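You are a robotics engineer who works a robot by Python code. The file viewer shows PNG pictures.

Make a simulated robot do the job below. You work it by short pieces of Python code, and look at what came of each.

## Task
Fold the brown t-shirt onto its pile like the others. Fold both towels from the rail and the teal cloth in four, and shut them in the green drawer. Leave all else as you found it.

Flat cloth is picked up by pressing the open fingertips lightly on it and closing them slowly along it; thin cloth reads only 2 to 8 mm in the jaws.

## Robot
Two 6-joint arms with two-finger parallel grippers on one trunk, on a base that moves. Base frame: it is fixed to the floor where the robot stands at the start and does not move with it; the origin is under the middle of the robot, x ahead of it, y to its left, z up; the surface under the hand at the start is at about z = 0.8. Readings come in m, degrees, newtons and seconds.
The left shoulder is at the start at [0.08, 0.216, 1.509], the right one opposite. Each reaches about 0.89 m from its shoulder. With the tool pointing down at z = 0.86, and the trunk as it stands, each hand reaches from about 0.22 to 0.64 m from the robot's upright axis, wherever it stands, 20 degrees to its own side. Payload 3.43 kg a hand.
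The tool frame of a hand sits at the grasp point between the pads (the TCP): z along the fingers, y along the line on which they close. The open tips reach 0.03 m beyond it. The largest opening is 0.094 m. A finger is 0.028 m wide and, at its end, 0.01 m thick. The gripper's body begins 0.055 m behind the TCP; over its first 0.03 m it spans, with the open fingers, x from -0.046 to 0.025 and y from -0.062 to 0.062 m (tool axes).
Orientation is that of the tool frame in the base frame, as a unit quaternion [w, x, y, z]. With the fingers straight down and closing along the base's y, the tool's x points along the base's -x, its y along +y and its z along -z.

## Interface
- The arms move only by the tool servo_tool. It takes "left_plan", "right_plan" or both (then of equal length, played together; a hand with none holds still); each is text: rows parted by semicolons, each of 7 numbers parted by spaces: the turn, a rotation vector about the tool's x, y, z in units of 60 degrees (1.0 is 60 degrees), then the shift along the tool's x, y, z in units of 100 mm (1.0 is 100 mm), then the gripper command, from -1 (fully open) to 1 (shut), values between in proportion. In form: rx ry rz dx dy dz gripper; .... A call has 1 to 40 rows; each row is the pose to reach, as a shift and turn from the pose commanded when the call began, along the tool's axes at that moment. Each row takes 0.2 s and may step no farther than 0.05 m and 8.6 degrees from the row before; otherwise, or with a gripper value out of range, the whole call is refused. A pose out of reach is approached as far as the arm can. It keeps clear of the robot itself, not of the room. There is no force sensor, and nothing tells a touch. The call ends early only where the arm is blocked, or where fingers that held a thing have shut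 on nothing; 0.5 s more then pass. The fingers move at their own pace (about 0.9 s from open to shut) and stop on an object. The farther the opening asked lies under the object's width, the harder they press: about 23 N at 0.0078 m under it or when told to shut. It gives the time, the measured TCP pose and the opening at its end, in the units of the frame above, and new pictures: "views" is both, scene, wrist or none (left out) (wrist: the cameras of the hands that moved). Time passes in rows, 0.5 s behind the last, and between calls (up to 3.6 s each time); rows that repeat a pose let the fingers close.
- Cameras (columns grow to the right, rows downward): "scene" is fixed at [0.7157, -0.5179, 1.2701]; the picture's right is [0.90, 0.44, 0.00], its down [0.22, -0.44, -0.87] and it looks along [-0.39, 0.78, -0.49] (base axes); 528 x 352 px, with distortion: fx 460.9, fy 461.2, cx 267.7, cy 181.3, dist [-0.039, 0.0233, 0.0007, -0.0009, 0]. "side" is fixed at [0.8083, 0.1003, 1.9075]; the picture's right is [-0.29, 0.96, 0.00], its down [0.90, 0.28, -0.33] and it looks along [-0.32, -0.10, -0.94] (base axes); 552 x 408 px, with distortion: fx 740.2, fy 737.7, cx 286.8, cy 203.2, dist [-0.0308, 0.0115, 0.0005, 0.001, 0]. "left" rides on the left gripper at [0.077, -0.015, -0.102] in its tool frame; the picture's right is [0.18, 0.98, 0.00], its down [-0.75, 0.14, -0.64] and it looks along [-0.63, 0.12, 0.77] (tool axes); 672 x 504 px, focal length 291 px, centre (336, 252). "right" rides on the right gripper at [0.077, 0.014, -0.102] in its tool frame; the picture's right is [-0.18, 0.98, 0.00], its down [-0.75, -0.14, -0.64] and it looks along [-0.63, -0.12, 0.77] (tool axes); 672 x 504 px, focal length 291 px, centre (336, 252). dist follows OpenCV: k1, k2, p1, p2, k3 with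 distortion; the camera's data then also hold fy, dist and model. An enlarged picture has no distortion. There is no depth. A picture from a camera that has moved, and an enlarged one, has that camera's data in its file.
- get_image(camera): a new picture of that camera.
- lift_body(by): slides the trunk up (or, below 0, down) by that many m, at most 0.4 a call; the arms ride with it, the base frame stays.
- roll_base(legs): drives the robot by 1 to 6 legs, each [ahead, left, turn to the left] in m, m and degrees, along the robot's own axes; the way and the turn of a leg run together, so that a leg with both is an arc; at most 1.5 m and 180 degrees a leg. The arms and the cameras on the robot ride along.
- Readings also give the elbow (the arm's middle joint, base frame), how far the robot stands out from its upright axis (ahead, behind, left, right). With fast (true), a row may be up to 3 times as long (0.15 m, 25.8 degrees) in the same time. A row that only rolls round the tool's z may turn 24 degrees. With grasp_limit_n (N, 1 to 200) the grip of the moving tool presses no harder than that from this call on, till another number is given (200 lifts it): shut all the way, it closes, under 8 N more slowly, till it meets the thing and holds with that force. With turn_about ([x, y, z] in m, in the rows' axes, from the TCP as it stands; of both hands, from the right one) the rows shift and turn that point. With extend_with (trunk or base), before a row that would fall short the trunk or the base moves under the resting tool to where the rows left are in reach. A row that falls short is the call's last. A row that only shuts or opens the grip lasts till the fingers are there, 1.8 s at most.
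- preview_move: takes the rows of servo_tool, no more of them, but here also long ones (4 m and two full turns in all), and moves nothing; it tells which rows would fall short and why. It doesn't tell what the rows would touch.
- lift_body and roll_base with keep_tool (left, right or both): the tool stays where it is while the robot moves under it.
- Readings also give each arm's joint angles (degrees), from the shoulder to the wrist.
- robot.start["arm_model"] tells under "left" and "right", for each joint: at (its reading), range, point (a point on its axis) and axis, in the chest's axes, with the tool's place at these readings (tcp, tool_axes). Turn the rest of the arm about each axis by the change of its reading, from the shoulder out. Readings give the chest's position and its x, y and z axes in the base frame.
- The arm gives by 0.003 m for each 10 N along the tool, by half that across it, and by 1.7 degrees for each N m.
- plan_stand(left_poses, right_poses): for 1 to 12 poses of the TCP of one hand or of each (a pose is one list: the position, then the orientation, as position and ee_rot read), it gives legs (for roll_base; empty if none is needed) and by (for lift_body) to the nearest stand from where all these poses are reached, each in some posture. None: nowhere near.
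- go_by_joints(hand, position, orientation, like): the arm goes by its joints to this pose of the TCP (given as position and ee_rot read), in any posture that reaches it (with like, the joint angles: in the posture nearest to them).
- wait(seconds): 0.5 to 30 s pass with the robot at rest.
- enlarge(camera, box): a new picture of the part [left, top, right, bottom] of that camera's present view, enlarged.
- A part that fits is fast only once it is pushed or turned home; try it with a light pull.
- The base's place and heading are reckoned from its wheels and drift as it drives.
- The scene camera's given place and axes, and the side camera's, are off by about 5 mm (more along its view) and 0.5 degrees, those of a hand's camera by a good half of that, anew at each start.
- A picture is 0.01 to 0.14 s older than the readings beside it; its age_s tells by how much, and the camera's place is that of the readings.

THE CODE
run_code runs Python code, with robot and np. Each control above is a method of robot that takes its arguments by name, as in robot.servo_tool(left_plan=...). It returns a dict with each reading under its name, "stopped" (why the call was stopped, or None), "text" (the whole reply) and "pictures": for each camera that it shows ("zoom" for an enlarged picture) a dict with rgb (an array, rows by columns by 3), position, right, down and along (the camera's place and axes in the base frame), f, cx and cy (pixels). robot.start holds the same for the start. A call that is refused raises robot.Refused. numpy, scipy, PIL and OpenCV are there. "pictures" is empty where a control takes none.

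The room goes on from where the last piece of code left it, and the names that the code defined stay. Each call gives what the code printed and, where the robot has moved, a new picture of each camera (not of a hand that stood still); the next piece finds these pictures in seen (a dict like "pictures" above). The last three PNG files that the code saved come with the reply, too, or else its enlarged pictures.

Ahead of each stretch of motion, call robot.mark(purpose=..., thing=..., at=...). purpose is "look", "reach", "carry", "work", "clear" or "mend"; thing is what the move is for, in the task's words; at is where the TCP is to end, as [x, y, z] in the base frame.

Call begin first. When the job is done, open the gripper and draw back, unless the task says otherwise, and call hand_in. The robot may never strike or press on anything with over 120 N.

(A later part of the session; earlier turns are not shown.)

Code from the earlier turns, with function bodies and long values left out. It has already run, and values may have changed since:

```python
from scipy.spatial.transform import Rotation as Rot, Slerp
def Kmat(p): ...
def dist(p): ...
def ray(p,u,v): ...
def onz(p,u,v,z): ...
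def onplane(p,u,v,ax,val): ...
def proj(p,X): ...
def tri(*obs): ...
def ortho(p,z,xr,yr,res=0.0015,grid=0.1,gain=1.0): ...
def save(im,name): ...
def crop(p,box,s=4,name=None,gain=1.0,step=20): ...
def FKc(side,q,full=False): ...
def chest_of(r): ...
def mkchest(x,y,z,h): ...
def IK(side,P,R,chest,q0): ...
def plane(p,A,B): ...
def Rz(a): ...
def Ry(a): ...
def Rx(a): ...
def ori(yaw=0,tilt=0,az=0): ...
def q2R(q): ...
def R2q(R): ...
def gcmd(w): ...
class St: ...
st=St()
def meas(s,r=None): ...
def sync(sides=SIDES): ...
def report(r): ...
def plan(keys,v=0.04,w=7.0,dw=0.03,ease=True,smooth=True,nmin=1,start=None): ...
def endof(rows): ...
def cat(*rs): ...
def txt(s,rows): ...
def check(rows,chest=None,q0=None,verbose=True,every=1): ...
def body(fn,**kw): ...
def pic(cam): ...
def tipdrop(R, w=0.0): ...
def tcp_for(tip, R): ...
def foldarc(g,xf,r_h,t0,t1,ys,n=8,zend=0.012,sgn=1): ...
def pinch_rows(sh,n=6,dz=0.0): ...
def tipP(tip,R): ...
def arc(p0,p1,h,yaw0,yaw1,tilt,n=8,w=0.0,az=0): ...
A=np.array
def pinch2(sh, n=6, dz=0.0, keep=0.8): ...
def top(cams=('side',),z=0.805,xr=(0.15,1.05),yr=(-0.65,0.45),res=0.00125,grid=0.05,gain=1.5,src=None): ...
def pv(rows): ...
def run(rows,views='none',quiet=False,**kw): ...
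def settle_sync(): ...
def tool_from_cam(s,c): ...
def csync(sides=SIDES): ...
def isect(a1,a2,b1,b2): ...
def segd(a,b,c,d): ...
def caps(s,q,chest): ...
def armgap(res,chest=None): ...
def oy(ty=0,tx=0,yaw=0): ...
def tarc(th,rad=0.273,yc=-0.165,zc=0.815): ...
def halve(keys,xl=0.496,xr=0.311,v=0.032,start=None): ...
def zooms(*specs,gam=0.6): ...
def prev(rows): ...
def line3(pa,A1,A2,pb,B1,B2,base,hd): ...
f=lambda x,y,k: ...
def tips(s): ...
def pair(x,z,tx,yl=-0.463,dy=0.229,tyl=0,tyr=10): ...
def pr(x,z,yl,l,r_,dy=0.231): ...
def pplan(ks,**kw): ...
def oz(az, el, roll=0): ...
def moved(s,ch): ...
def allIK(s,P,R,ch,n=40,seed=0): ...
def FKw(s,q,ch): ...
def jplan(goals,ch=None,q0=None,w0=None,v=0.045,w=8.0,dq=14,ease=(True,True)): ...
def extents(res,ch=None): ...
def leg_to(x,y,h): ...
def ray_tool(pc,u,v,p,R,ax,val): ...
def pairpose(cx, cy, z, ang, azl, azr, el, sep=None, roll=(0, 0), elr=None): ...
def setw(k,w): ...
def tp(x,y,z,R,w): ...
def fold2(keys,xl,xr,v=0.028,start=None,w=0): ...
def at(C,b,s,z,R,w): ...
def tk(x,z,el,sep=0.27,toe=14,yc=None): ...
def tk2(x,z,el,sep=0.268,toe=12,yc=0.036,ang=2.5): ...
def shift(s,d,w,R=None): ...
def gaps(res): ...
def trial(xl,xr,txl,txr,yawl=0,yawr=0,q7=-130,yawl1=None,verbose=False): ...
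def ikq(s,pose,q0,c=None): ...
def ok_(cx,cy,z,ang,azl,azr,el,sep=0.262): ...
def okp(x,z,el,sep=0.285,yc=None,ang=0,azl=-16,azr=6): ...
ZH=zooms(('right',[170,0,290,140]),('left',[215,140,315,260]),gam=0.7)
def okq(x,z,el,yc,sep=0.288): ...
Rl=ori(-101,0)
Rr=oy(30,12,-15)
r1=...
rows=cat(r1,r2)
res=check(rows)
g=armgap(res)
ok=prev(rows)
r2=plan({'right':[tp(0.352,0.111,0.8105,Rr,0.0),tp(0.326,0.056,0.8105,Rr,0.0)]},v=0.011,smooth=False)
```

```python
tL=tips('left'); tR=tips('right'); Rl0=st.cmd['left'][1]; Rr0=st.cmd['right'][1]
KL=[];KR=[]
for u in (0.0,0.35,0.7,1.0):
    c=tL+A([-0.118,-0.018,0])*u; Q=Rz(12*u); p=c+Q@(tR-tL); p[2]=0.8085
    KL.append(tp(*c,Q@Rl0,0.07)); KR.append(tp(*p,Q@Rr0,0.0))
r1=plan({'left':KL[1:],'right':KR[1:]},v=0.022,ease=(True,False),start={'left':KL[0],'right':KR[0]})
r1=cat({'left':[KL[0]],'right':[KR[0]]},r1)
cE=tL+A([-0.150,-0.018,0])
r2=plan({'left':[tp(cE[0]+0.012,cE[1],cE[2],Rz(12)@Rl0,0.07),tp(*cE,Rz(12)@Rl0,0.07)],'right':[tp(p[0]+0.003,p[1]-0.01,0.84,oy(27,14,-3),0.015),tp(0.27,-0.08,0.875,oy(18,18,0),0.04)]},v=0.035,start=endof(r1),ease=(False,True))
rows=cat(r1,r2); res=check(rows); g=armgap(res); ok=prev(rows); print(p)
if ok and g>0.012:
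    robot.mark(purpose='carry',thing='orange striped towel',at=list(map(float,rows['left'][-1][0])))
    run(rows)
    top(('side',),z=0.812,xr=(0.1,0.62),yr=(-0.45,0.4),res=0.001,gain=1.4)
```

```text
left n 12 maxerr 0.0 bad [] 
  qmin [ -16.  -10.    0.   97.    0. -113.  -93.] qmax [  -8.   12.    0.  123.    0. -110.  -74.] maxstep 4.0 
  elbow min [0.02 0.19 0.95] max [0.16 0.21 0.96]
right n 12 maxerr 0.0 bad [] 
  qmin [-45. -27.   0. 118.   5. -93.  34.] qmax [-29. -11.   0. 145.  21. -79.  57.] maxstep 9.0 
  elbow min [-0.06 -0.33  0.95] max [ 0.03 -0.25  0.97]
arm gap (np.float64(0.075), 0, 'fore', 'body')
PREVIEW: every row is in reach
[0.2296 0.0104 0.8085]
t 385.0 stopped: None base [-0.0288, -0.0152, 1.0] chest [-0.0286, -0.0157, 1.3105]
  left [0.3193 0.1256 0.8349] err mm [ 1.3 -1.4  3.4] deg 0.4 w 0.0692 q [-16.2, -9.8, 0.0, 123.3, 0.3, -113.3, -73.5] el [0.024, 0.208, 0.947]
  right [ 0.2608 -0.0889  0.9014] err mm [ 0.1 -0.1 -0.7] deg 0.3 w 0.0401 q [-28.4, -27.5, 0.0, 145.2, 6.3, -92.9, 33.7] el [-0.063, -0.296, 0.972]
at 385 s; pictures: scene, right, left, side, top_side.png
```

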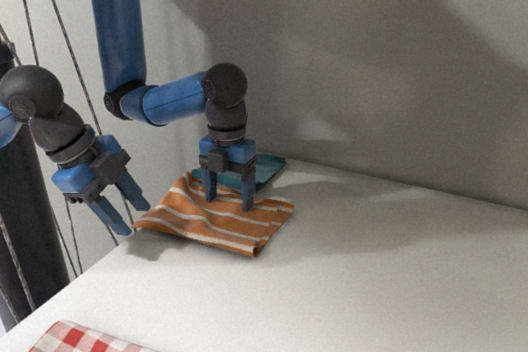

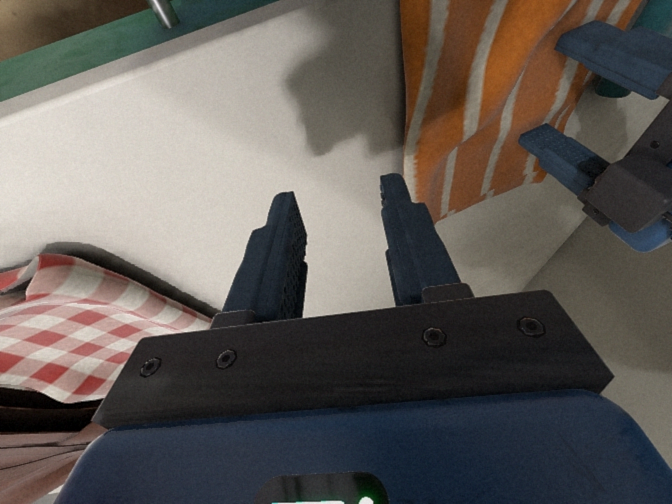

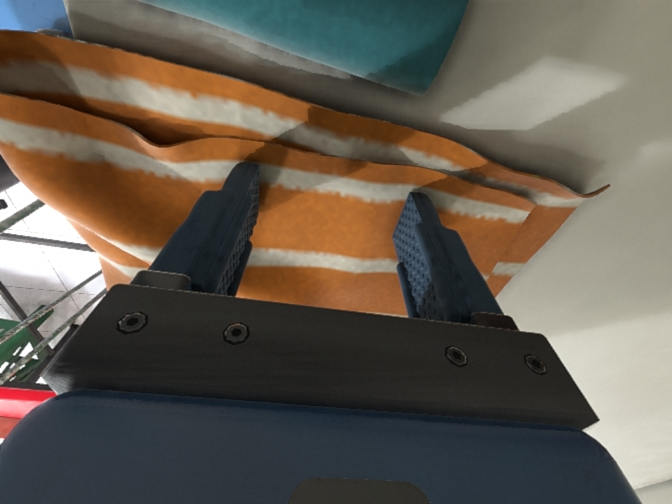

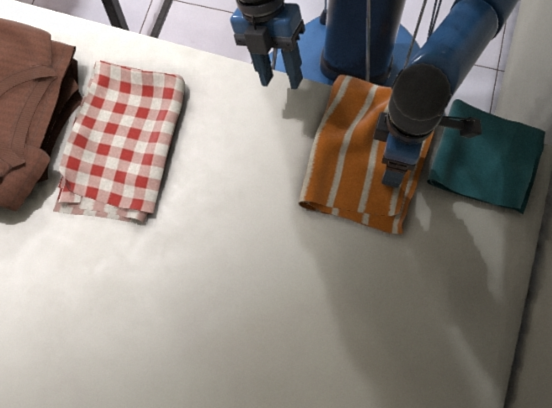

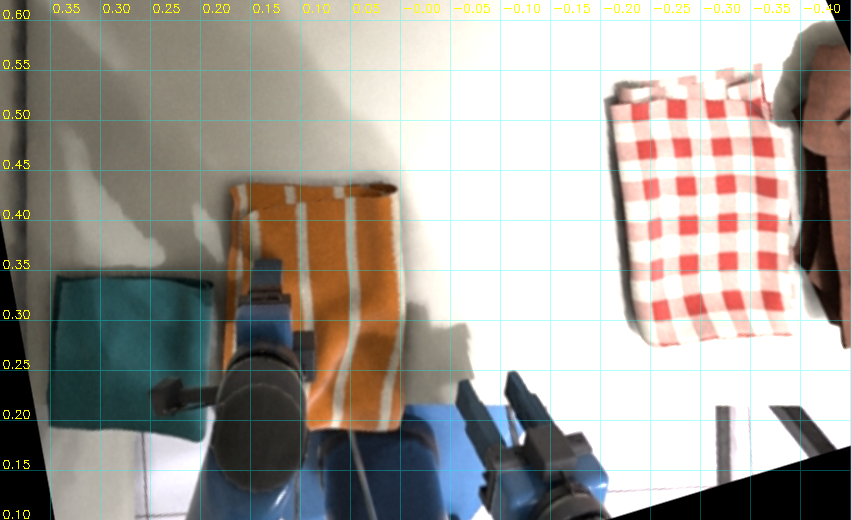

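```python
Rl=st.cmd['left'][1]; tL=tips('left')
r1=plan({'left':[tp(tL[0]-0.010,tL[1],tL[2],Rl,0.07),tp(tL[0]-0.004,tL[1],0.84,ori(-89,8),0.07),tp(0.34,0.125,0.875,ori(-89,22),0.06),tp(0.34,0.125,0.88,ori(-89,24),0.06)],
         'right':[tp(0.275,-0.115,0.88,oy(15,19,0),0.045),tp(0.32,-0.23,0.87,oy(6,17,3),0.07),tp(0.345,-0.305,0.835,ori(5,7),0.075),tp(0.345,-0.308,0.802,ori(5,1),0.075)]},v=0.035)
r2=plan({'left':[r1['left'][-1]],'right':[tp(0.248,-0.272,0.802,ori(0,1),0.075)]},v=0.022,start=endof(r1))
rows=cat(r1,r2); res=check(rows); g=armgap(res); ok=prev(rows)
if ok and g>0.012:
    robot.mark(purpose='reach',thing='red checked towel',at=list(map(float,r1['right'][-1][0])))
    run(r1)
    lag=meas('right')[0][2]-st.cmd['right'][0][2]; print('lag',lag)
    if 0.001<lag<0.007:
        robot.mark(purpose='carry',thing='red checked towel',at=list(map(float,r2['right'][-1][0])))
        run({'right':r2['right']})
    top(('side',),z=0.812,xr=(0.1,0.62),yr=(-0.45,0.4),res=0.001,gain=1.4)
```

```text
left n 16 maxerr 0.0 bad [] 
  qmin [ -22.  -18.    0.  124.   -9. -113.  -73.] qmax [ -16.  -11.    0.  141.    0. -100.  -71.] maxstep 4.0 
  elbow min [-0.02  0.21  0.95] max [0.02 0.23 0.95]
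right n 16 maxerr 2.0 bad [1] 
  qmin [ -25.  -28.    0.  120.    0. -113.  -20.] qmax [ 17.  -7.   0. 147.   9. -94.  31.] maxstep 9.0 
  elbow min [-0.08 -0.29  0.95] max [ 0.05 -0.2   0.97]
arm gap (np.float64(0.145), 0, 'wrist', 'body')
PREVIEW: right hand would fall short: row 2 (row 2: joint 3 at its end (1 is at the shoulder); short by 0.011 m and 1.0 degrees; another posture of the arm reaches the last pose; with extend_with the robot looks for a place from which the rows are in reach)
at 385 s; pictures: scene, side
```

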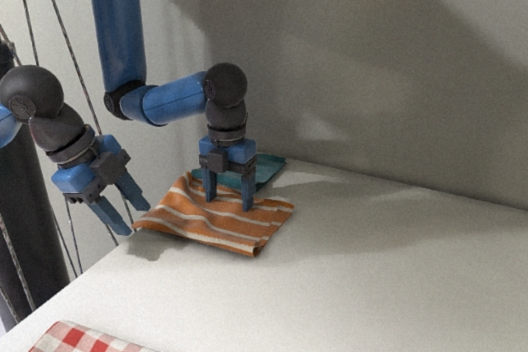

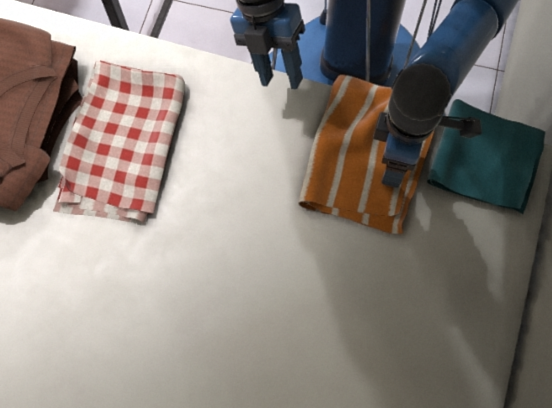

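```python
r1=plan({'left':[tp(tL[0]-0.010,tL[1],tL[2],Rl,0.07),tp(tL[0]-0.004,tL[1],0.84,ori(-89,8),0.07),tp(0.34,0.125,0.875,ori(-89,22),0.06),tp(0.34,0.125,0.88,ori(-89,24),0.06)],
         'right':[tp(0.295,-0.11,0.872,oy(15,17,0),0.045),tp(0.335,-0.23,0.86,oy(6,14,3),0.07),tp(0.346,-0.305,0.835,ori(5,7),0.075),tp(0.345,-0.308,0.802,ori(5,1),0.075)]},v=0.035)
r2=plan({'left':[r1['left'][-1]],'right':[tp(0.248,-0.272,0.802,ori(0,1),0.075)]},v=0.022,start=endof(r1))
rows=cat(r1,r2); res=check(rows); g=armgap(res); ok=prev(rows)
if ok and g>0.012:
    robot.mark(purpose='reach',thing='red checked towel',at=list(map(float,r1['right'][-1][0])))
    run(r1)
    lag=meas('right')[0][2]-st.cmd['right'][0][2]; print('lag',lag)
    if 0.001<lag<0.007:
        robot.mark(purpose='carry',thing='red checked towel',at=list(map(float,r2['right'][-1][0])))
        run({'right':r2['right']})
    top(('side',),z=0.812,xr=(0.1,0.62),yr=(-0.45,0.4),res=0.001,gain=1.4)
```

```text
left n 16 maxerr 0.0 bad [] 
  qmin [ -22.  -18.    0.  124.   -9. -113.  -73.] qmax [ -16.  -11.    0.  141.    0. -100.  -71.] maxstep 4.0 
  elbow min [-0.02  0.21  0.95] max [0.02 0.23 0.95]
right n 16 maxerr 0.0 bad [] 
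  qmin [ -25.  -26.    0.  120.    0. -113.  -20.] qmax [ 17.  -7.   0. 144.   9. -96.  30.] maxstep 8.0 
  elbow min [-0.06 -0.28  0.95] max [ 0.05 -0.2   0.97]
arm gap (np.float64(0.138), 0, 'wrist', 'body')
PREVIEW: every row is in reach
t 387.6 stopped: None base [-0.0288, -0.0152, 1.0] chest [-0.0291, -0.0152, 1.3106]
  left [0.3283 0.1236 0.9084] err mm [ 0.5 -1.4  1. ] deg 0.6 w 0.0602 q [-22.5, -17.6, 0.0, 140.6, -9.0, -100.6, -70.1] el [-0.02, 0.229, 0.954]
  right [ 0.3463 -0.3078  0.8344] err mm [1.8 0.2 2.4] deg 0.1 w 0.0739 q [15.9, -6.9, 0.0, 120.4, 0.3, -112.6, -20.1] el [0.048, -0.228, 0.947]
lag 0.0024045691453082885
t 389.2 stopped: None base [-0.0288, -0.0152, 1.0] chest [-0.0289, -0.0151, 1.3105]
  left [0.3284 0.1236 0.9083] err mm [ 0.6 -1.4  0.9] deg 0.6 w 0.0602 q [-22.5, -17.5, 0.0, 140.6, -8.9, -100.6, -70.1] el [-0.02, 0.229, 0.954]
  right [ 0.2496 -0.2719  0.8343] err mm [2.1 0.1 2.3] deg 0.4 w 0.0739 q [13.1, -24.3, 0.0, 134.4, 0.1, -108.8, -12.4] el [-0.059, -0.205, 0.965]
at 389 s; pictures: scene, right, left, side, top_side.png
```

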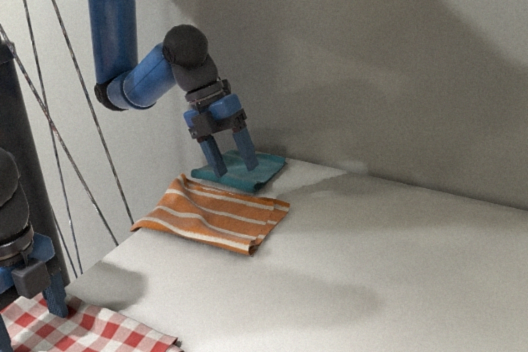

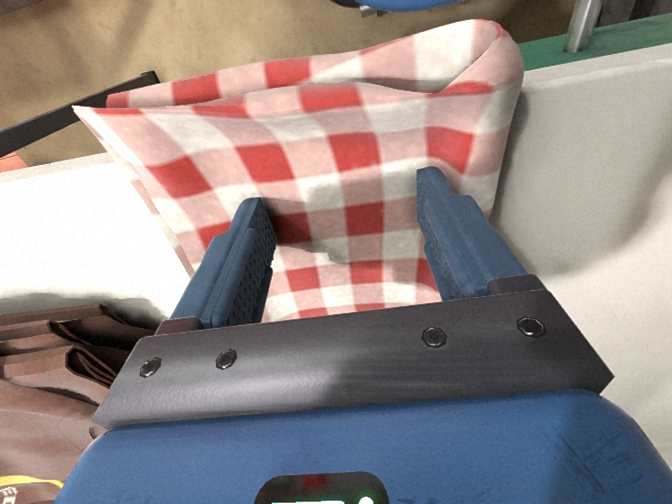

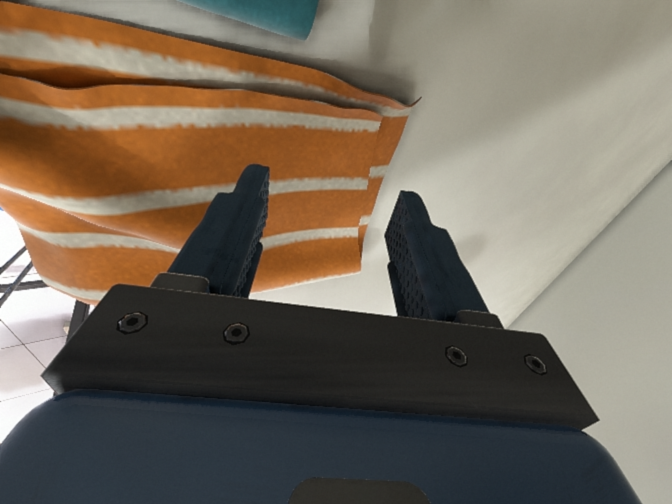

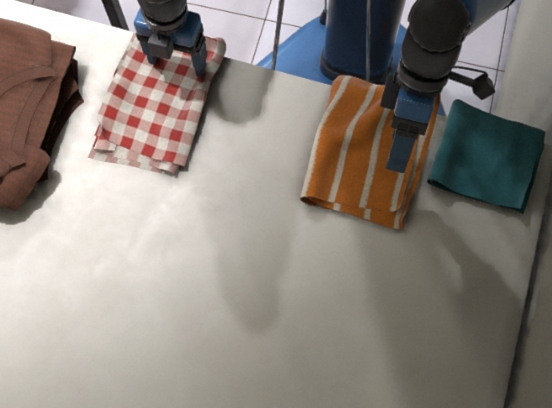

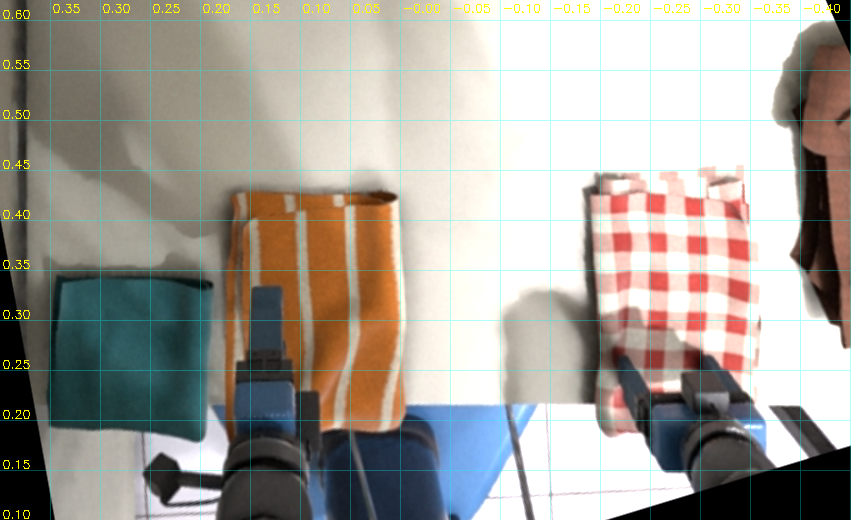

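```python
rows=plan({'right':[tp(0.252,-0.272,0.835,ori(8,4),0.072),tp(0.262,-0.27,0.865,ori(88,8),0.05)]},v=0.03,w=8.3)
res=check(rows); g=armgap(res); ok=prev(rows)
if ok:
    robot.mark(purpose='clear',thing='red checked towel',at=list(map(float,rows['right'][-1][0])))
    run(rows)
    save(ortho(pic('right'),0.0,(-1.3,0.3),(-0.9,0.6),res=0.002,grid=0.1,gain=1.2),'floor.png')
```

```text
right n 13 maxerr 0.0 bad [] 
  qmin [  13.  -24.    0.  137.    0. -115. -100.] qmax [  14.  -23.    0.  145.    2. -110.  -15.] maxstep 8.0 
  elbow min [-0.06 -0.21  0.96] max [-0.05 -0.2   0.97]
arm gap (np.float64(0.272), 2, 'body', 'body')
PREVIEW: every row is in reach
t 392.3 stopped: None base [-0.0288, -0.0152, 1.0] chest [-0.0285, -0.0155, 1.3105]
  left [0.3286 0.1234 0.9083] err mm [ 0.8 -1.6  0.9] deg 0.6 w 0.0602 q [-22.5, -17.5, 0.0, 140.6, -9.0, -100.7, -70.1] el [-0.02, 0.229, 0.954]
  right [ 0.2585 -0.2693  0.894 ] err mm [ 0.7  0.7 -0.7] deg 0.4 w 0.0502 q [13.2, -23.6, 0.0, 144.9, 1.7, -113.3, -99.8] el [-0.054, -0.206, 0.964]
at 392 s; pictures: scene, right, side, floor.png
```

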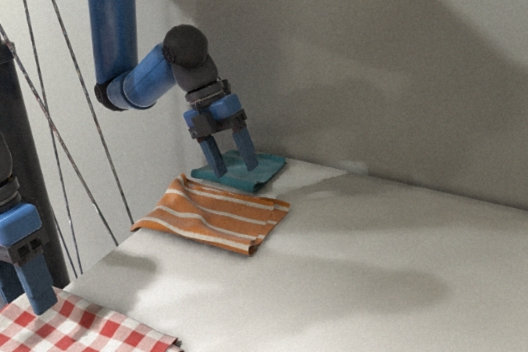

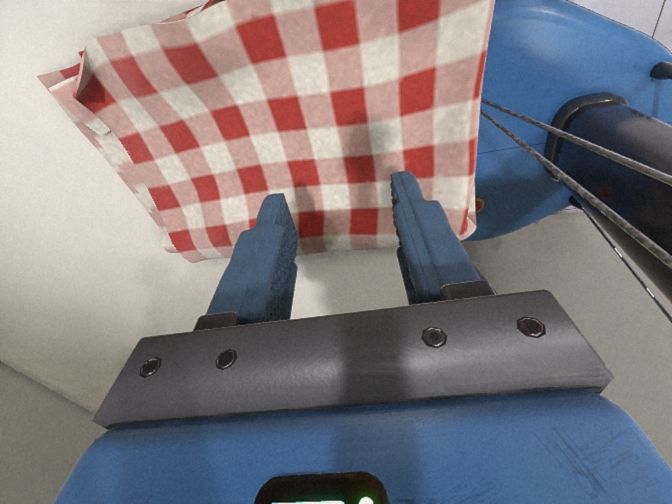

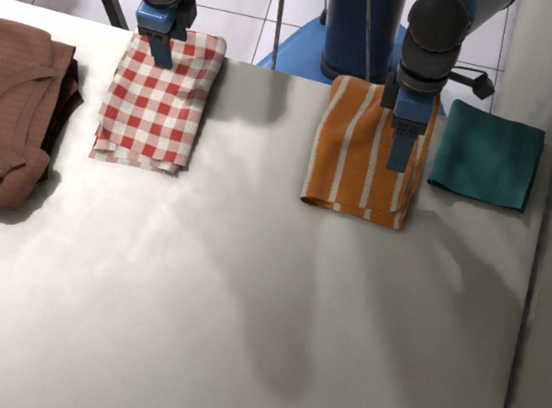

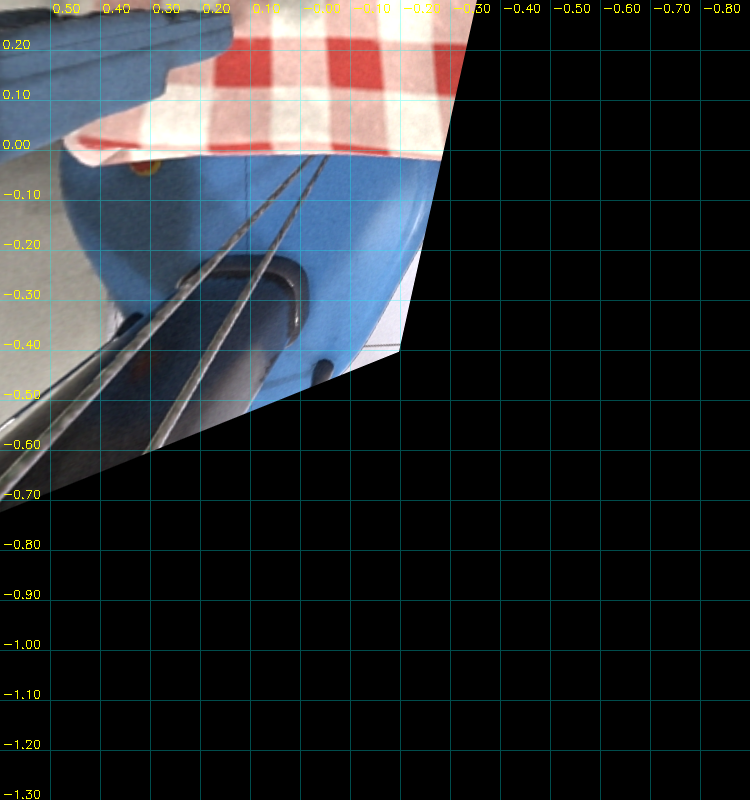

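```python
P,R=st.cmd['right']
rows={'right':[(P,R@Rot.from_euler('z',-a,degrees=True).as_matrix(),0.06) for a in (16,40,62)]}
res=check(rows); ok=prev(rows)
if ok:
    robot.mark(purpose='look',thing='floor behind the robot, for the green drawer',at=list(map(float,P)))
    run(rows)
    save(ortho(pic('right'),0.0,(-1.5,0.1),(-0.9,0.6),res=0.002,grid=0.1,gain=1.2),'floor.png')
```

```text
right n 3 maxerr 0.0 bad [] 
  qmin [  14.  -24.    0.  145.    2. -114. -162.] qmax [  14.  -24.    0.  145.    2. -114. -116.] maxstep 24.0 
  elbow min [-0.05 -0.21  0.96] max [-0.05 -0.21  0.96]
PREVIEW: every row is in reach
t 393.4 stopped: None base [-0.0288, -0.0152, 1.0] chest [-0.0284, -0.0155, 1.3105]
  left [0.3287 0.1234 0.9083] err mm [ 0.9 -1.6  0.9] deg 0.6 w 0.0602 q [-22.5, -17.5, 0.0, 140.6, -9.0, -100.7, -70.1] el [-0.02, 0.229, 0.954]
  right [ 0.2589 -0.2695  0.8942] err mm [ 1.1  0.5 -0.5] deg 0.2 w 0.0601 q [13.6, -23.5, 0.0, 144.9, 2.0, -113.4, -162.0] el [-0.054, -0.205, 0.964]
at 393 s; pictures: scene, right, side, floor.png
```

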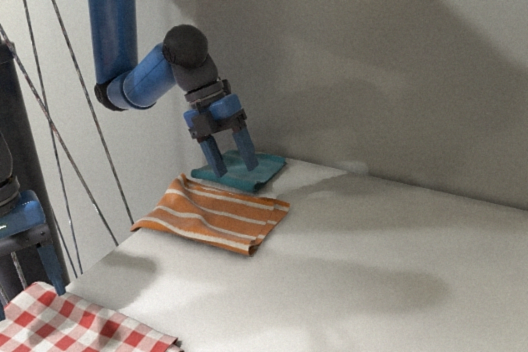

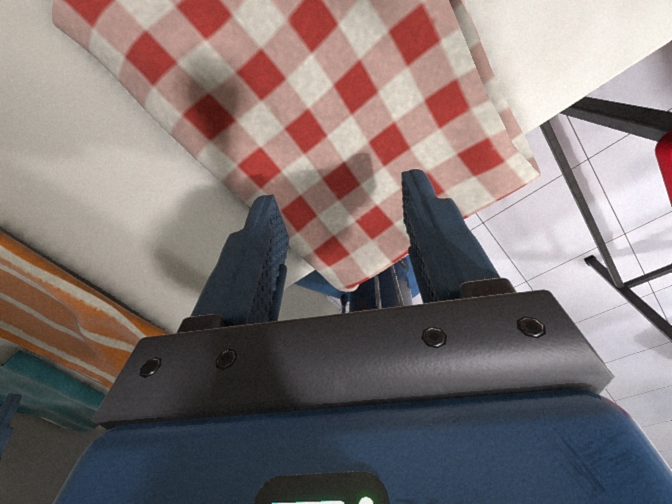

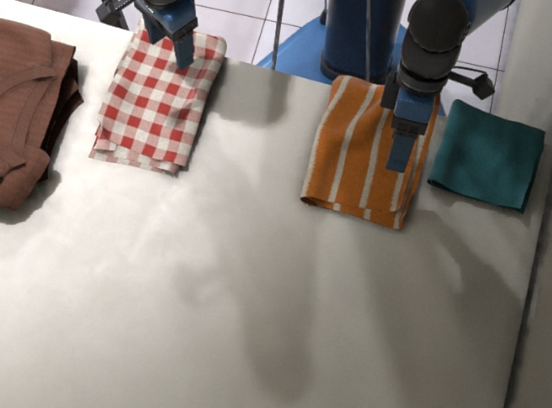

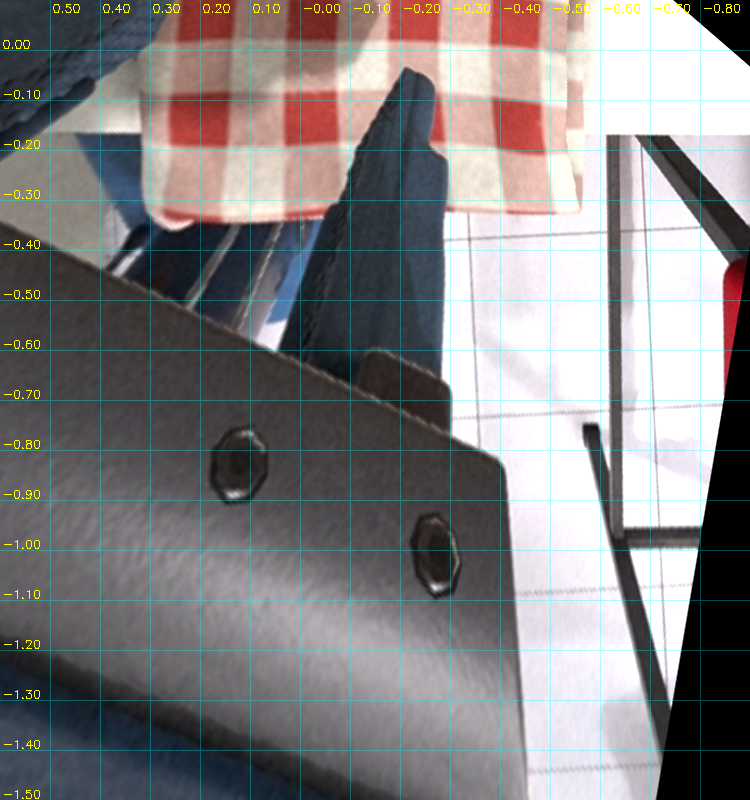

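```python
robot.mark(purpose='reach',thing='green drawer',at=[0.183,-0.075,0.728])
r=body('roll_base',legs=[leg_to(-0.42,-0.05,0)]); print(r['text'][:100])
csync()
```

```text
t 396.0 stopped: None base [-0.4314, -0.0439, -0.1] chest [-0.4273, -0.0473, 1.3105]
  left [-0.0686  0.086   0.9075] err mm [0. 0. 0.] deg 0.0 w 0.0602 q [-22.4, -17.6, 0.0, 140.6, -8.9, -100.6, -70.2] el [-0.418, 0.196, 0.954]
  right [-0.1447 -0.306   0.8935] err mm [0. 0. 0.] deg 0.0 w 0.0601 q [13.4, -23.5, 0.0, 144.8, 1.9, -113.4, -161.9] el [-0.457, -0.238, 0.963]
t: 396.0
left_position: [-0.0686, 0.086, 0.9075]
left_ee_rot: [0.148, 0.688, 0.695, 0.144]
left_widt
csync left [-0.5  1.4 -0.3]
csync right [-1.6 -1.  -0.2]
at 396 s; pictures: scene, right, left, side
```

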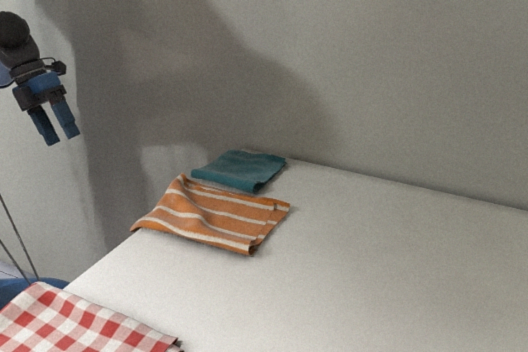

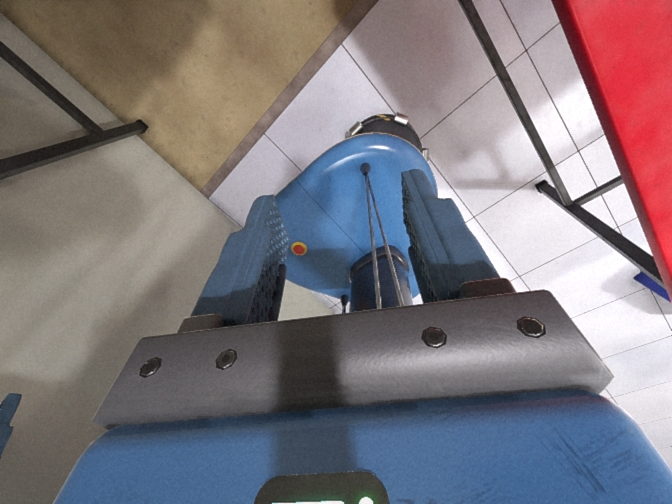

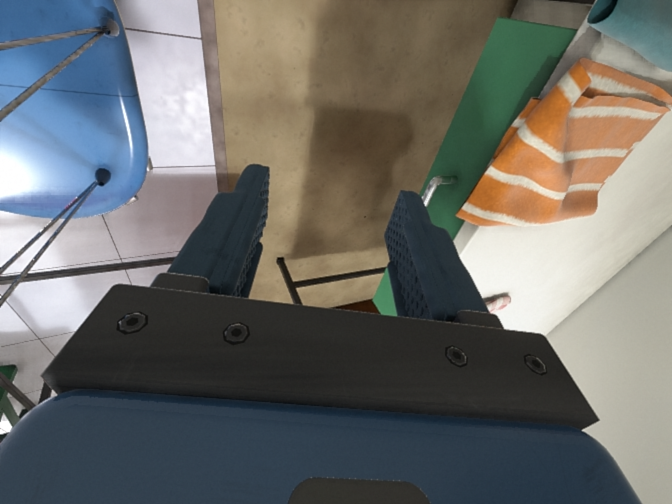

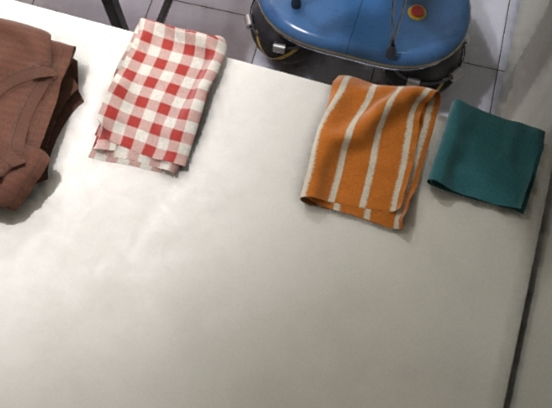

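```python
pL=seen['left']; DL=pL
Z=zooms(('left',[400,0,672,240]),('scene',[110,140,310,270]),gam=0.7)
for x in (0.21,0.225,0.24):
    print(x,'LB',onplane(pL,497,19,0,x).round(3),'LT',onplane(pL,577,30,0,x).round(3),'RB',onplane(pL,373,300,0,x).round(3),'mount',onplane(pL,452,180,0,x).round(3))
print('bend',onplane(pL,435,182,0,0.183),onz(pL,435,182,0.728),tri((pL,435,182),(ZH[1],262,140)))
print('orange near right',tri((pL,457,215),(seen['scene'],131,229)))
```

```text
0.21 LB [0.21  0.189 0.682] LT [0.21  0.191 0.777] RB [ 0.21  -0.307  0.676] mount [0.21  0.013 0.725]
0.225 LB [0.225 0.19  0.668] LT [0.225 0.192 0.767] RB [ 0.225 -0.329  0.662] mount [0.225 0.006 0.713]
0.24 LB [0.24  0.191 0.654] LT [0.24  0.193 0.757] RB [ 0.24  -0.35   0.647] mount [ 0.24  -0.001  0.701]
bend [0.183  0.0084 0.7221] [0.1763 0.0118 0.728 ] (array([0.1802, 0.0107, 0.7242]), [0.001, 0.001])
orange near right (array([ 0.181 , -0.0052,  0.7814]), [0.0012, 0.0012])
at 396 s; pictures: z0.png, z1.png
```

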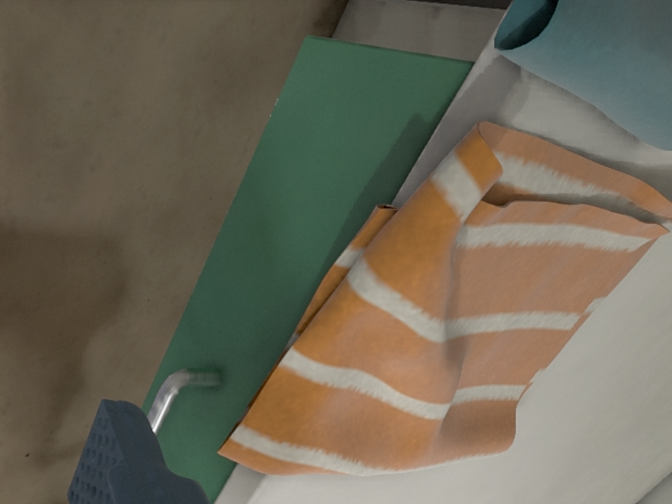

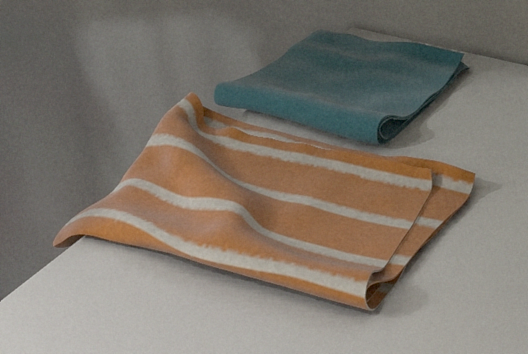

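```python
for x in (0.175,0.185,0.195,0.205): print(x,onplane(Z[0],378,207,0,x).round(3),onplane(Z[0],300,330,0,x).round(3))
print('top corner',tri((Z[0],480,125),(Z[1],191,95)))
BAR=A([0.181,-0.085,0.725])
def hp(d,el,w,back=0.0): 
    R=oz(0,el,180); return (BAR+A([-d,0,0])-R[:,2]*(0.012+back),R,w)
rA=plan({'right':[tp(-0.02,-0.23,0.84,ori(110,30),0.05),hp(0,-32,0.045,0.07),hp(0,-30,0.045,0.0)]},v=0.04,w=8)
rB=plan({'right':[hp(0.15,-45,0),hp(0.30,-72,0)]},v=0.025,start=endof(rA))
rows=cat(rA,rB); res=check(rows); armgap(res); prev(rA); print(len(rA['right']),len(rB['right']))
print(res['right'][0][::3].round())
```

```text
0.175 [0.175 0.135 0.795] [0.175 0.076 0.791]
0.185 [0.185 0.134 0.789] [0.185 0.073 0.785]
0.195 [0.195 0.133 0.782] [0.195 0.07  0.778]
0.205 [0.205 0.132 0.775] [0.205 0.067 0.771]
top corner (array([0.1771, 0.1696, 0.8136]), [0.0018, 0.0018])
right n 28 maxerr 0.0 bad [] 
  qmin [ -48.  -24.    0.   65.  -56. -112. -158.] qmax [ 13.   9.   0. 145.   4. -29. -22.] maxstep 13.0 
  elbow min [-0.46 -0.32  0.95] max [-0.27 -0.22  0.96]
arm gap (np.float64(0.087), 25, 'body', 'wrist')
PREVIEW: every row is in reach
15 13
[[  13.  -24.    0.  145.    3. -112. -158.]
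 [   3.  -23.    0.  140.    3.  -96. -128.]
 [ -13.  -20.    0.  130.   -6.  -77.  -96.]
 [ -28.  -12.    0.  111.  -23.  -57.  -66.]
 [ -31.    1.    0.   81.  -47.  -36.  -32.]
 [ -28.    7.    0.   68.  -53.  -31.  -26.]
 [ -33.   -3.    0.   84.  -40.  -42.  -36.]
 [ -39.  -11.    0.   96.  -32.  -54.  -39.]
 [ -44.  -15.    0.  106.  -21.  -70.  -42.]
 [ -48.  -18.    0.  111.  -13.  -80.  -42.]]
at 396 s; pictures: scene, side
```

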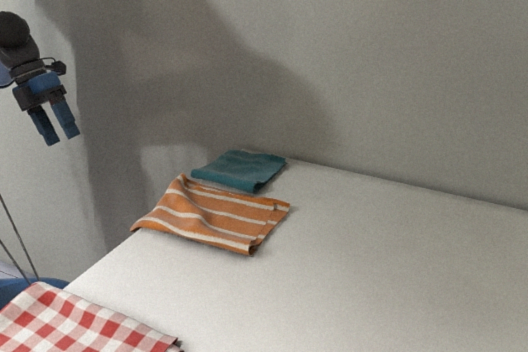

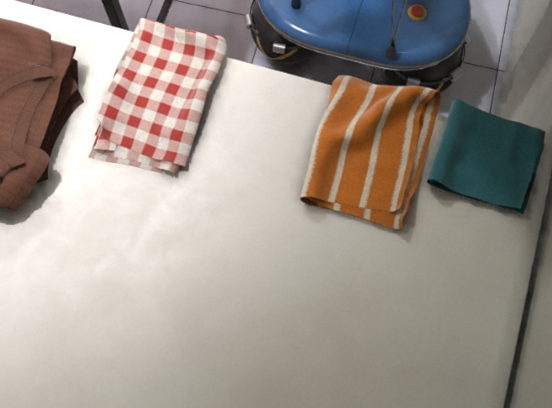

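```python
def hp(d,el,w,back=0.0): 
    R=oz(0,el,180); return (BAR+A([-d,0,0])-R[:,2]*(0.015+back),R,w)
rA=plan({'right':[tp(-0.02,-0.23,0.845,ori(110,30),0.045),hp(0,-35,0.032,0.045)]},v=0.042,w=8.3)
res=check(rA); armgap(res); ok=prev(rA)
if ok:
    robot.mark(purpose='reach',thing='green drawer',at=list(map(float,hp(0,-35,0)[0])))
    run(rA)
```

```text
right n 13 maxerr 0.0 bad [] 
  qmin [ -30.  -24.    0.   82.  -40. -111. -158.] qmax [ 13.   2.   0. 145.   4. -39. -39.] maxstep 12.0 
  elbow min [-0.46 -0.28  0.95] max [-0.31 -0.24  0.96]
arm gap (np.float64(0.101), 12, 'fing', 'fore')
PREVIEW: every row is in reach
t 399.2 stopped: None base [-0.4314, -0.0439, -0.1] chest [-0.4294, -0.0478, 1.3105]
  left [-0.0701  0.0857  0.9081] err mm [-1.  -1.7  0.9] deg 0.2 w 0.0602 q [-22.4, -17.6, 0.0, 140.6, -8.9, -100.6, -70.2] el [-0.418, 0.196, 0.954]
  right [ 0.1323 -0.0844  0.761 ] err mm [0.4 0.6 1.6] deg 0.4 w 0.0331 q [-29.8, 2.0, 0.0, 81.8, -39.4, -39.6, -39.8] el [-0.307, -0.239, 0.95]
at 399 s; pictures: scene, right, side
```

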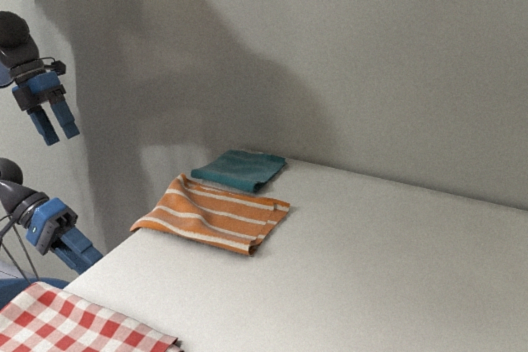

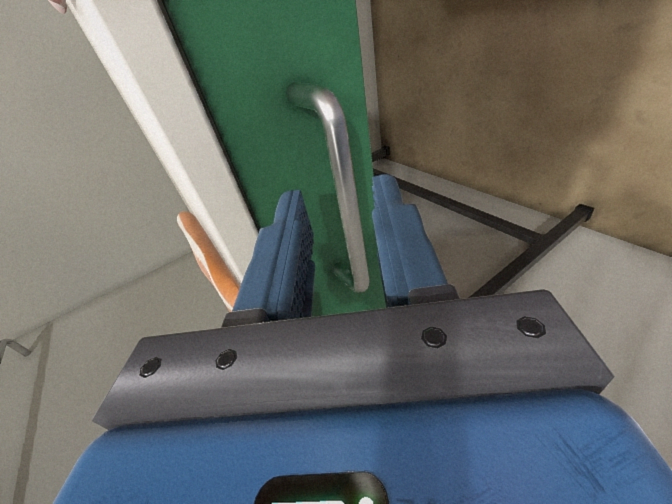

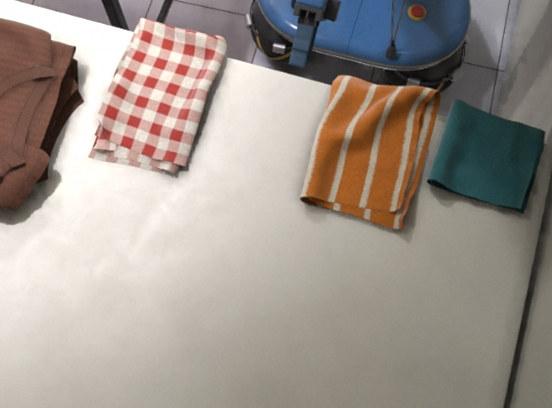

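```python
csync()
pR=seen['right']; pL=pic('left')
lb=tri((pR,361,287),(pL,435,182)); print('left bend',lb)
zb=lb[0][2]
print('bar pts',[onz(pR,u,v,zb).round(4) for u,v in ((332,120),(341,170),(352,235),(359,278))])
print('mounts',onz(pR,295,94,zb),onz(pR,340,273,zb),tri((pR,338,272),(pL,452,180)))
print('table edge',[onz(pR,u,v,0.8).round(4) for u,v in ((75,14),(130,108),(185,202))],[onz(pL,u,v,0.8).round(4) for u,v in ((592,25),(478,228),(465,255))])
print('panel top',[onplane(pR,u,v,0,0.212).round(4) for u,v in ((160,2),(250,222))])
print(Rot.from_matrix(chest_of(st.last)[1]).as_euler('zyx',degrees=True))
```

```text
csync left [-1.5 -0.4  0.5]
csync right [-0.5  0.4  0.9]
left bend (array([0.1789, 0.0095, 0.725 ]), [0.0004, 0.0004])
bar pts [array([ 0.176 , -0.1195,  0.725 ]), array([ 0.1761, -0.0919,  0.725 ]), array([ 0.1771, -0.0441,  0.725 ]), array([ 0.1785, -0.0011,  0.725 ])]
mounts [ 0.211  -0.1294  0.725 ] [0.209  0.0149 0.725 ] (array([0.2087, 0.0124, 0.7265]), [0.0003, 0.0003])
table edge [array([ 0.7819, -0.2313,  0.8   ]), array([ 0.8282, -0.0833,  0.8   ]), array([0.9079, 0.1715, 0.8   ])] [array([0.1899, 0.1937, 0.8   ]), array([ 0.207, -0.017,  0.8  ]), array([ 0.2158, -0.0659,  0.8   ])]
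panel top [array([ 0.212 , -0.1776,  0.7748]), array([ 0.212 , -0.0678,  0.7781])]
[-0.1146 -0.      0.0057]
at 399 s; pictures: none, as the robot has not moved
```

```python
BAR=A([0.177,-0.085,0.725])
def hp(d,el,w,back=0.0): 
    R=oz(0,el,180); return (BAR+A([-d,0,0])-R[:,2]*(0.013+back),R,w)
r1=plan({'right':[hp(0,-35,0.03)]},v=0.02)
r1['right']+= [hp(0,-35,0.0)]
run(r1)
print('width',st.last['right_width'])
if 0.004<st.last['right_width']<0.016:
    robot.mark(purpose='work',thing='green drawer',at=list(map(float,hp(0.28,-68,0)[0])))
    rB=plan({'right':[hp(0.03,-35,0),hp(0.16,-47,0)]},v=0.018)
    if prev(rB): run(rB)
```

```text
t 401.3 stopped: None base [-0.4313, -0.0439, -0.1] chest [-0.4292, -0.0477, 1.3105]
  left [-0.07    0.0858  0.908 ] err mm [ 0.5 -1.2  0.3] deg 0.1 w 0.0602 q [-22.4, -17.6, 0.0, 140.6, -8.9, -100.6, -70.2] el [-0.418, 0.196, 0.954]
  right [ 0.1687 -0.0848  0.7336] err mm [2.3 0.2 1.1] deg 0.4 w 0.0118 q [-27.3, 8.9, 0.0, 68.1, -44.0, -33.2, -34.5] el [-0.267, -0.221, 0.958]
width 0.0118
PREVIEW: every row is in reach
t 403.7 stopped: None base [-0.4313, -0.0439, -0.1] chest [-0.4276, -0.0475, 1.3105]
  left [-0.069   0.0859  0.9075] err mm [ 1.5 -1.1 -0.2] deg 0.1 w 0.0602 q [-22.4, -17.6, 0.0, 140.6, -8.9, -100.6, -70.2] el [-0.418, 0.196, 0.954]
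  right [ 0.0159 -0.0826  0.7367] err mm [7.8 2.4 2.2] deg 1.3 w 0.0118 q [-39.6, -10.0, 0.0, 95.3, -33.9, -53.8, -37.5] el [-0.37, -0.28, 0.947]
at 404 s; pictures: scene, right, side
```

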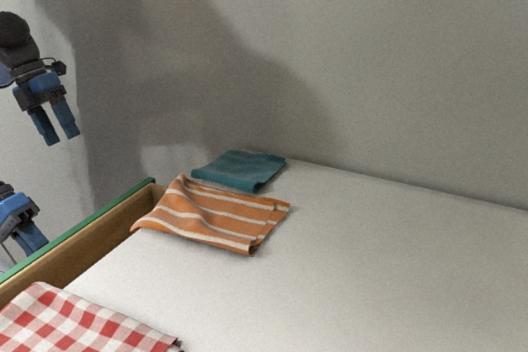

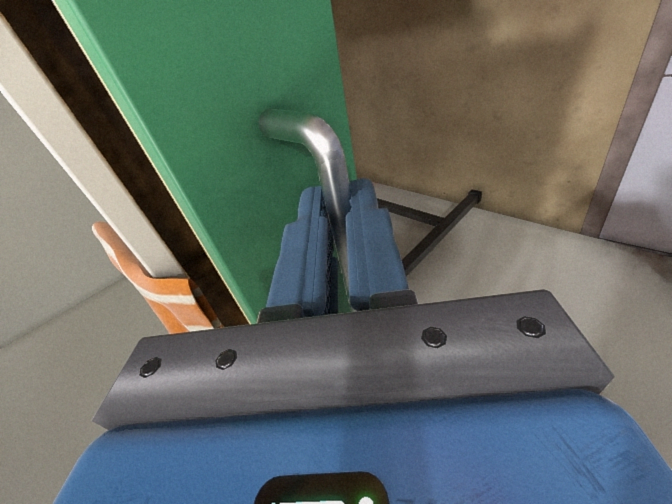

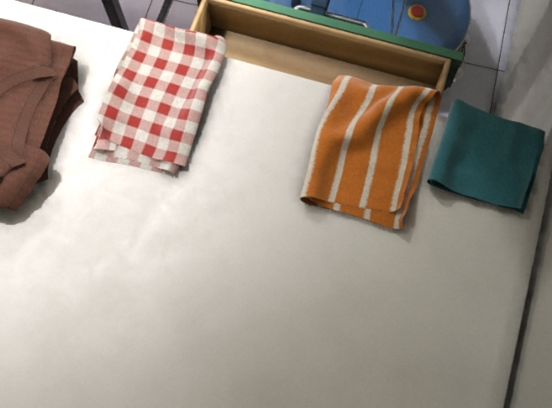

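```python
D=0.16
for d,el in ((0.20,-53),(0.26,-63)):
    rB=plan({'right':[hp(d,el,0)]},v=0.02)
    if not prev(rB): break
    run(rB); D=d
    lag=meas('right')[0][0]-st.cmd['right'][0][0]; print('lag',lag)
    if lag>0.013 or st.last['right_width']<0.008: break
```

```text
PREVIEW: every row is in reach
t 404.8 stopped: None base [-0.4313, -0.0439, -0.1] chest [-0.4277, -0.0474, 1.3105]
  left [-0.069   0.086   0.9076] err mm [ 1.5 -1.  -0.1] deg 0.1 w 0.0602 q [-22.4, -17.6, 0.0, 140.6, -8.9, -100.6, -70.2] el [-0.418, 0.196, 0.954]
  right [-0.0229 -0.0822  0.7383] err mm [7.9 2.8 2.9] deg 1.2 w 0.0119 q [-42.6, -13.1, 0.0, 100.9, -28.8, -61.0, -39.1] el [-0.384, -0.295, 0.949]
lag 0.007923595300976648
PREVIEW: every row is in reach
t 406.1 stopped: None base [-0.4313, -0.0439, -0.1] chest [-0.4283, -0.0474, 1.3106]
  left [-0.0694  0.086   0.9077] err mm [ 1.1 -1.  -0. ] deg 0.1 w 0.0602 q [-22.4, -17.6, 0.0, 140.6, -8.9, -100.6, -70.2] el [-0.418, 0.196, 0.954]
  right [-0.0812 -0.0815  0.7407] err mm [7.7 3.5 4.1] deg 1.6 w 0.0119 q [-47.0, -16.9, 0.0, 107.8, -21.5, -71.5, -39.6] el [-0.398, -0.314, 0.953]
lag 0.007701876496614135
at 406 s; pictures: scene, right, side
```

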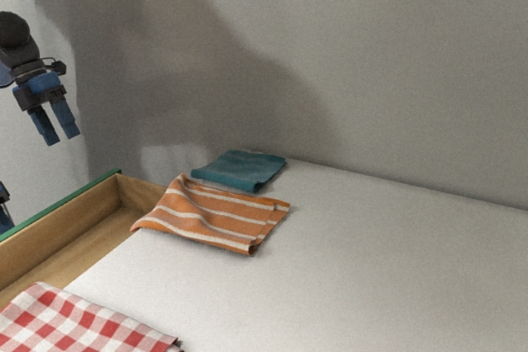

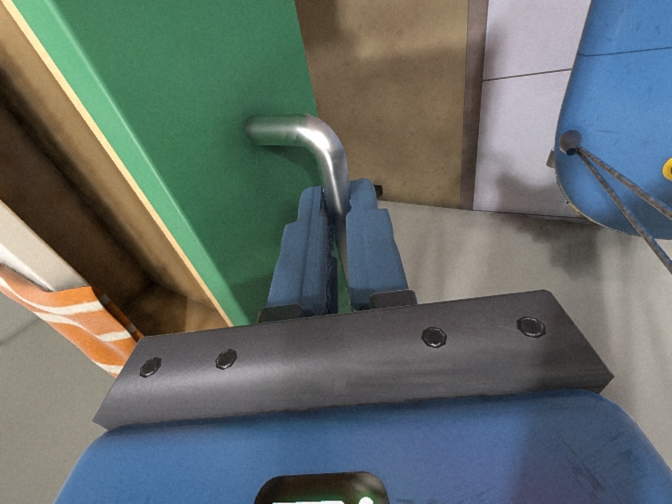

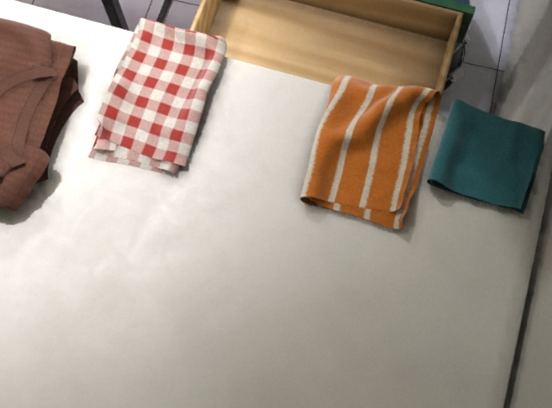

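```python
for d,el in ((0.295,-68),(0.325,-72),(0.355,-76)):
    rB=plan({'right':[hp(d,el,0)]},v=0.02)
    res=check(rB,verbose=False); 
    if not prev(rB) or armgap(res)<0.02: break
    run(rB); D=d
    lag=meas('right')[0][0]-st.cmd['right'][0][0]; print('lag',lag)
    if lag>0.012 or st.last['right_width']<0.008: break
```

```text
PREVIEW: every row is in reach
arm gap (np.float64(0.091), 0, 'body', 'wrist')
t 406.9 stopped: None base [-0.4313, -0.0439, -0.1] chest [-0.4283, -0.0475, 1.3105]
  left [-0.0694  0.086   0.9077] err mm [ 1.1 -1.  -0. ] deg 0.1 w 0.0602 q [-22.4, -17.6, 0.0, 140.6, -8.9, -100.6, -70.2] el [-0.418, 0.196, 0.954]
  right [-0.1151 -0.0811  0.7418] err mm [7.8 3.9 4.7] deg 1.6 w 0.0118 q [-50.1, -18.9, 0.0, 110.9, -18.1, -76.8, -38.1] el [-0.403, -0.326, 0.956]
lag 0.007769885714406857
PREVIEW: every row is in reach
arm gap (np.float64(0.096), 0, 'body', 'wrist')
t 407.7 stopped: None base [-0.4314, -0.0439, -0.1] chest [-0.4284, -0.0474, 1.3106]
  left [-0.0695  0.086   0.9077] err mm [ 1. -1. -0.] deg 0.1 w 0.0602 q [-22.4, -17.6, 0.0, 140.6, -8.9, -100.6, -70.2] el [-0.418, 0.196, 0.954]
  right [-0.145  -0.0807  0.7425] err mm [7.  4.3 5.1] deg 1.8 w 0.0119 q [-53.4, -20.7, 0.0, 113.2, -15.7, -80.4, -35.6] el [-0.406, -0.338, 0.959]
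lag 0.007017220926874346
PREVIEW: every row is in reach
arm gap (np.float64(0.102), 0, 'body', 'wrist')
t 408.6 stopped: None base [-0.4284, -0.0495, -0.4] chest [-0.4228, -0.0478, 1.3103]
  left [-0.0656  0.0858  0.9064] err mm [ 4.9 -1.2 -1.3] deg 0.2 w 0.0602 q [-22.4, -17.6, 0.0, 140.6, -8.9, -100.7, -70.2] el [-0.417, 0.196, 0.954]
  right [-0.1611 -0.0806  0.7381] err mm [20.   4.4  0.5] deg 3.0 w 0.0466 q [-55.7, -21.5, 0.0, 113.8, -14.0, -82.3, -33.5] el [-0.405, -0.345, 0.96]
lag 0.020044984642795666
at 409 s; pictures: scene, right, left, side
```

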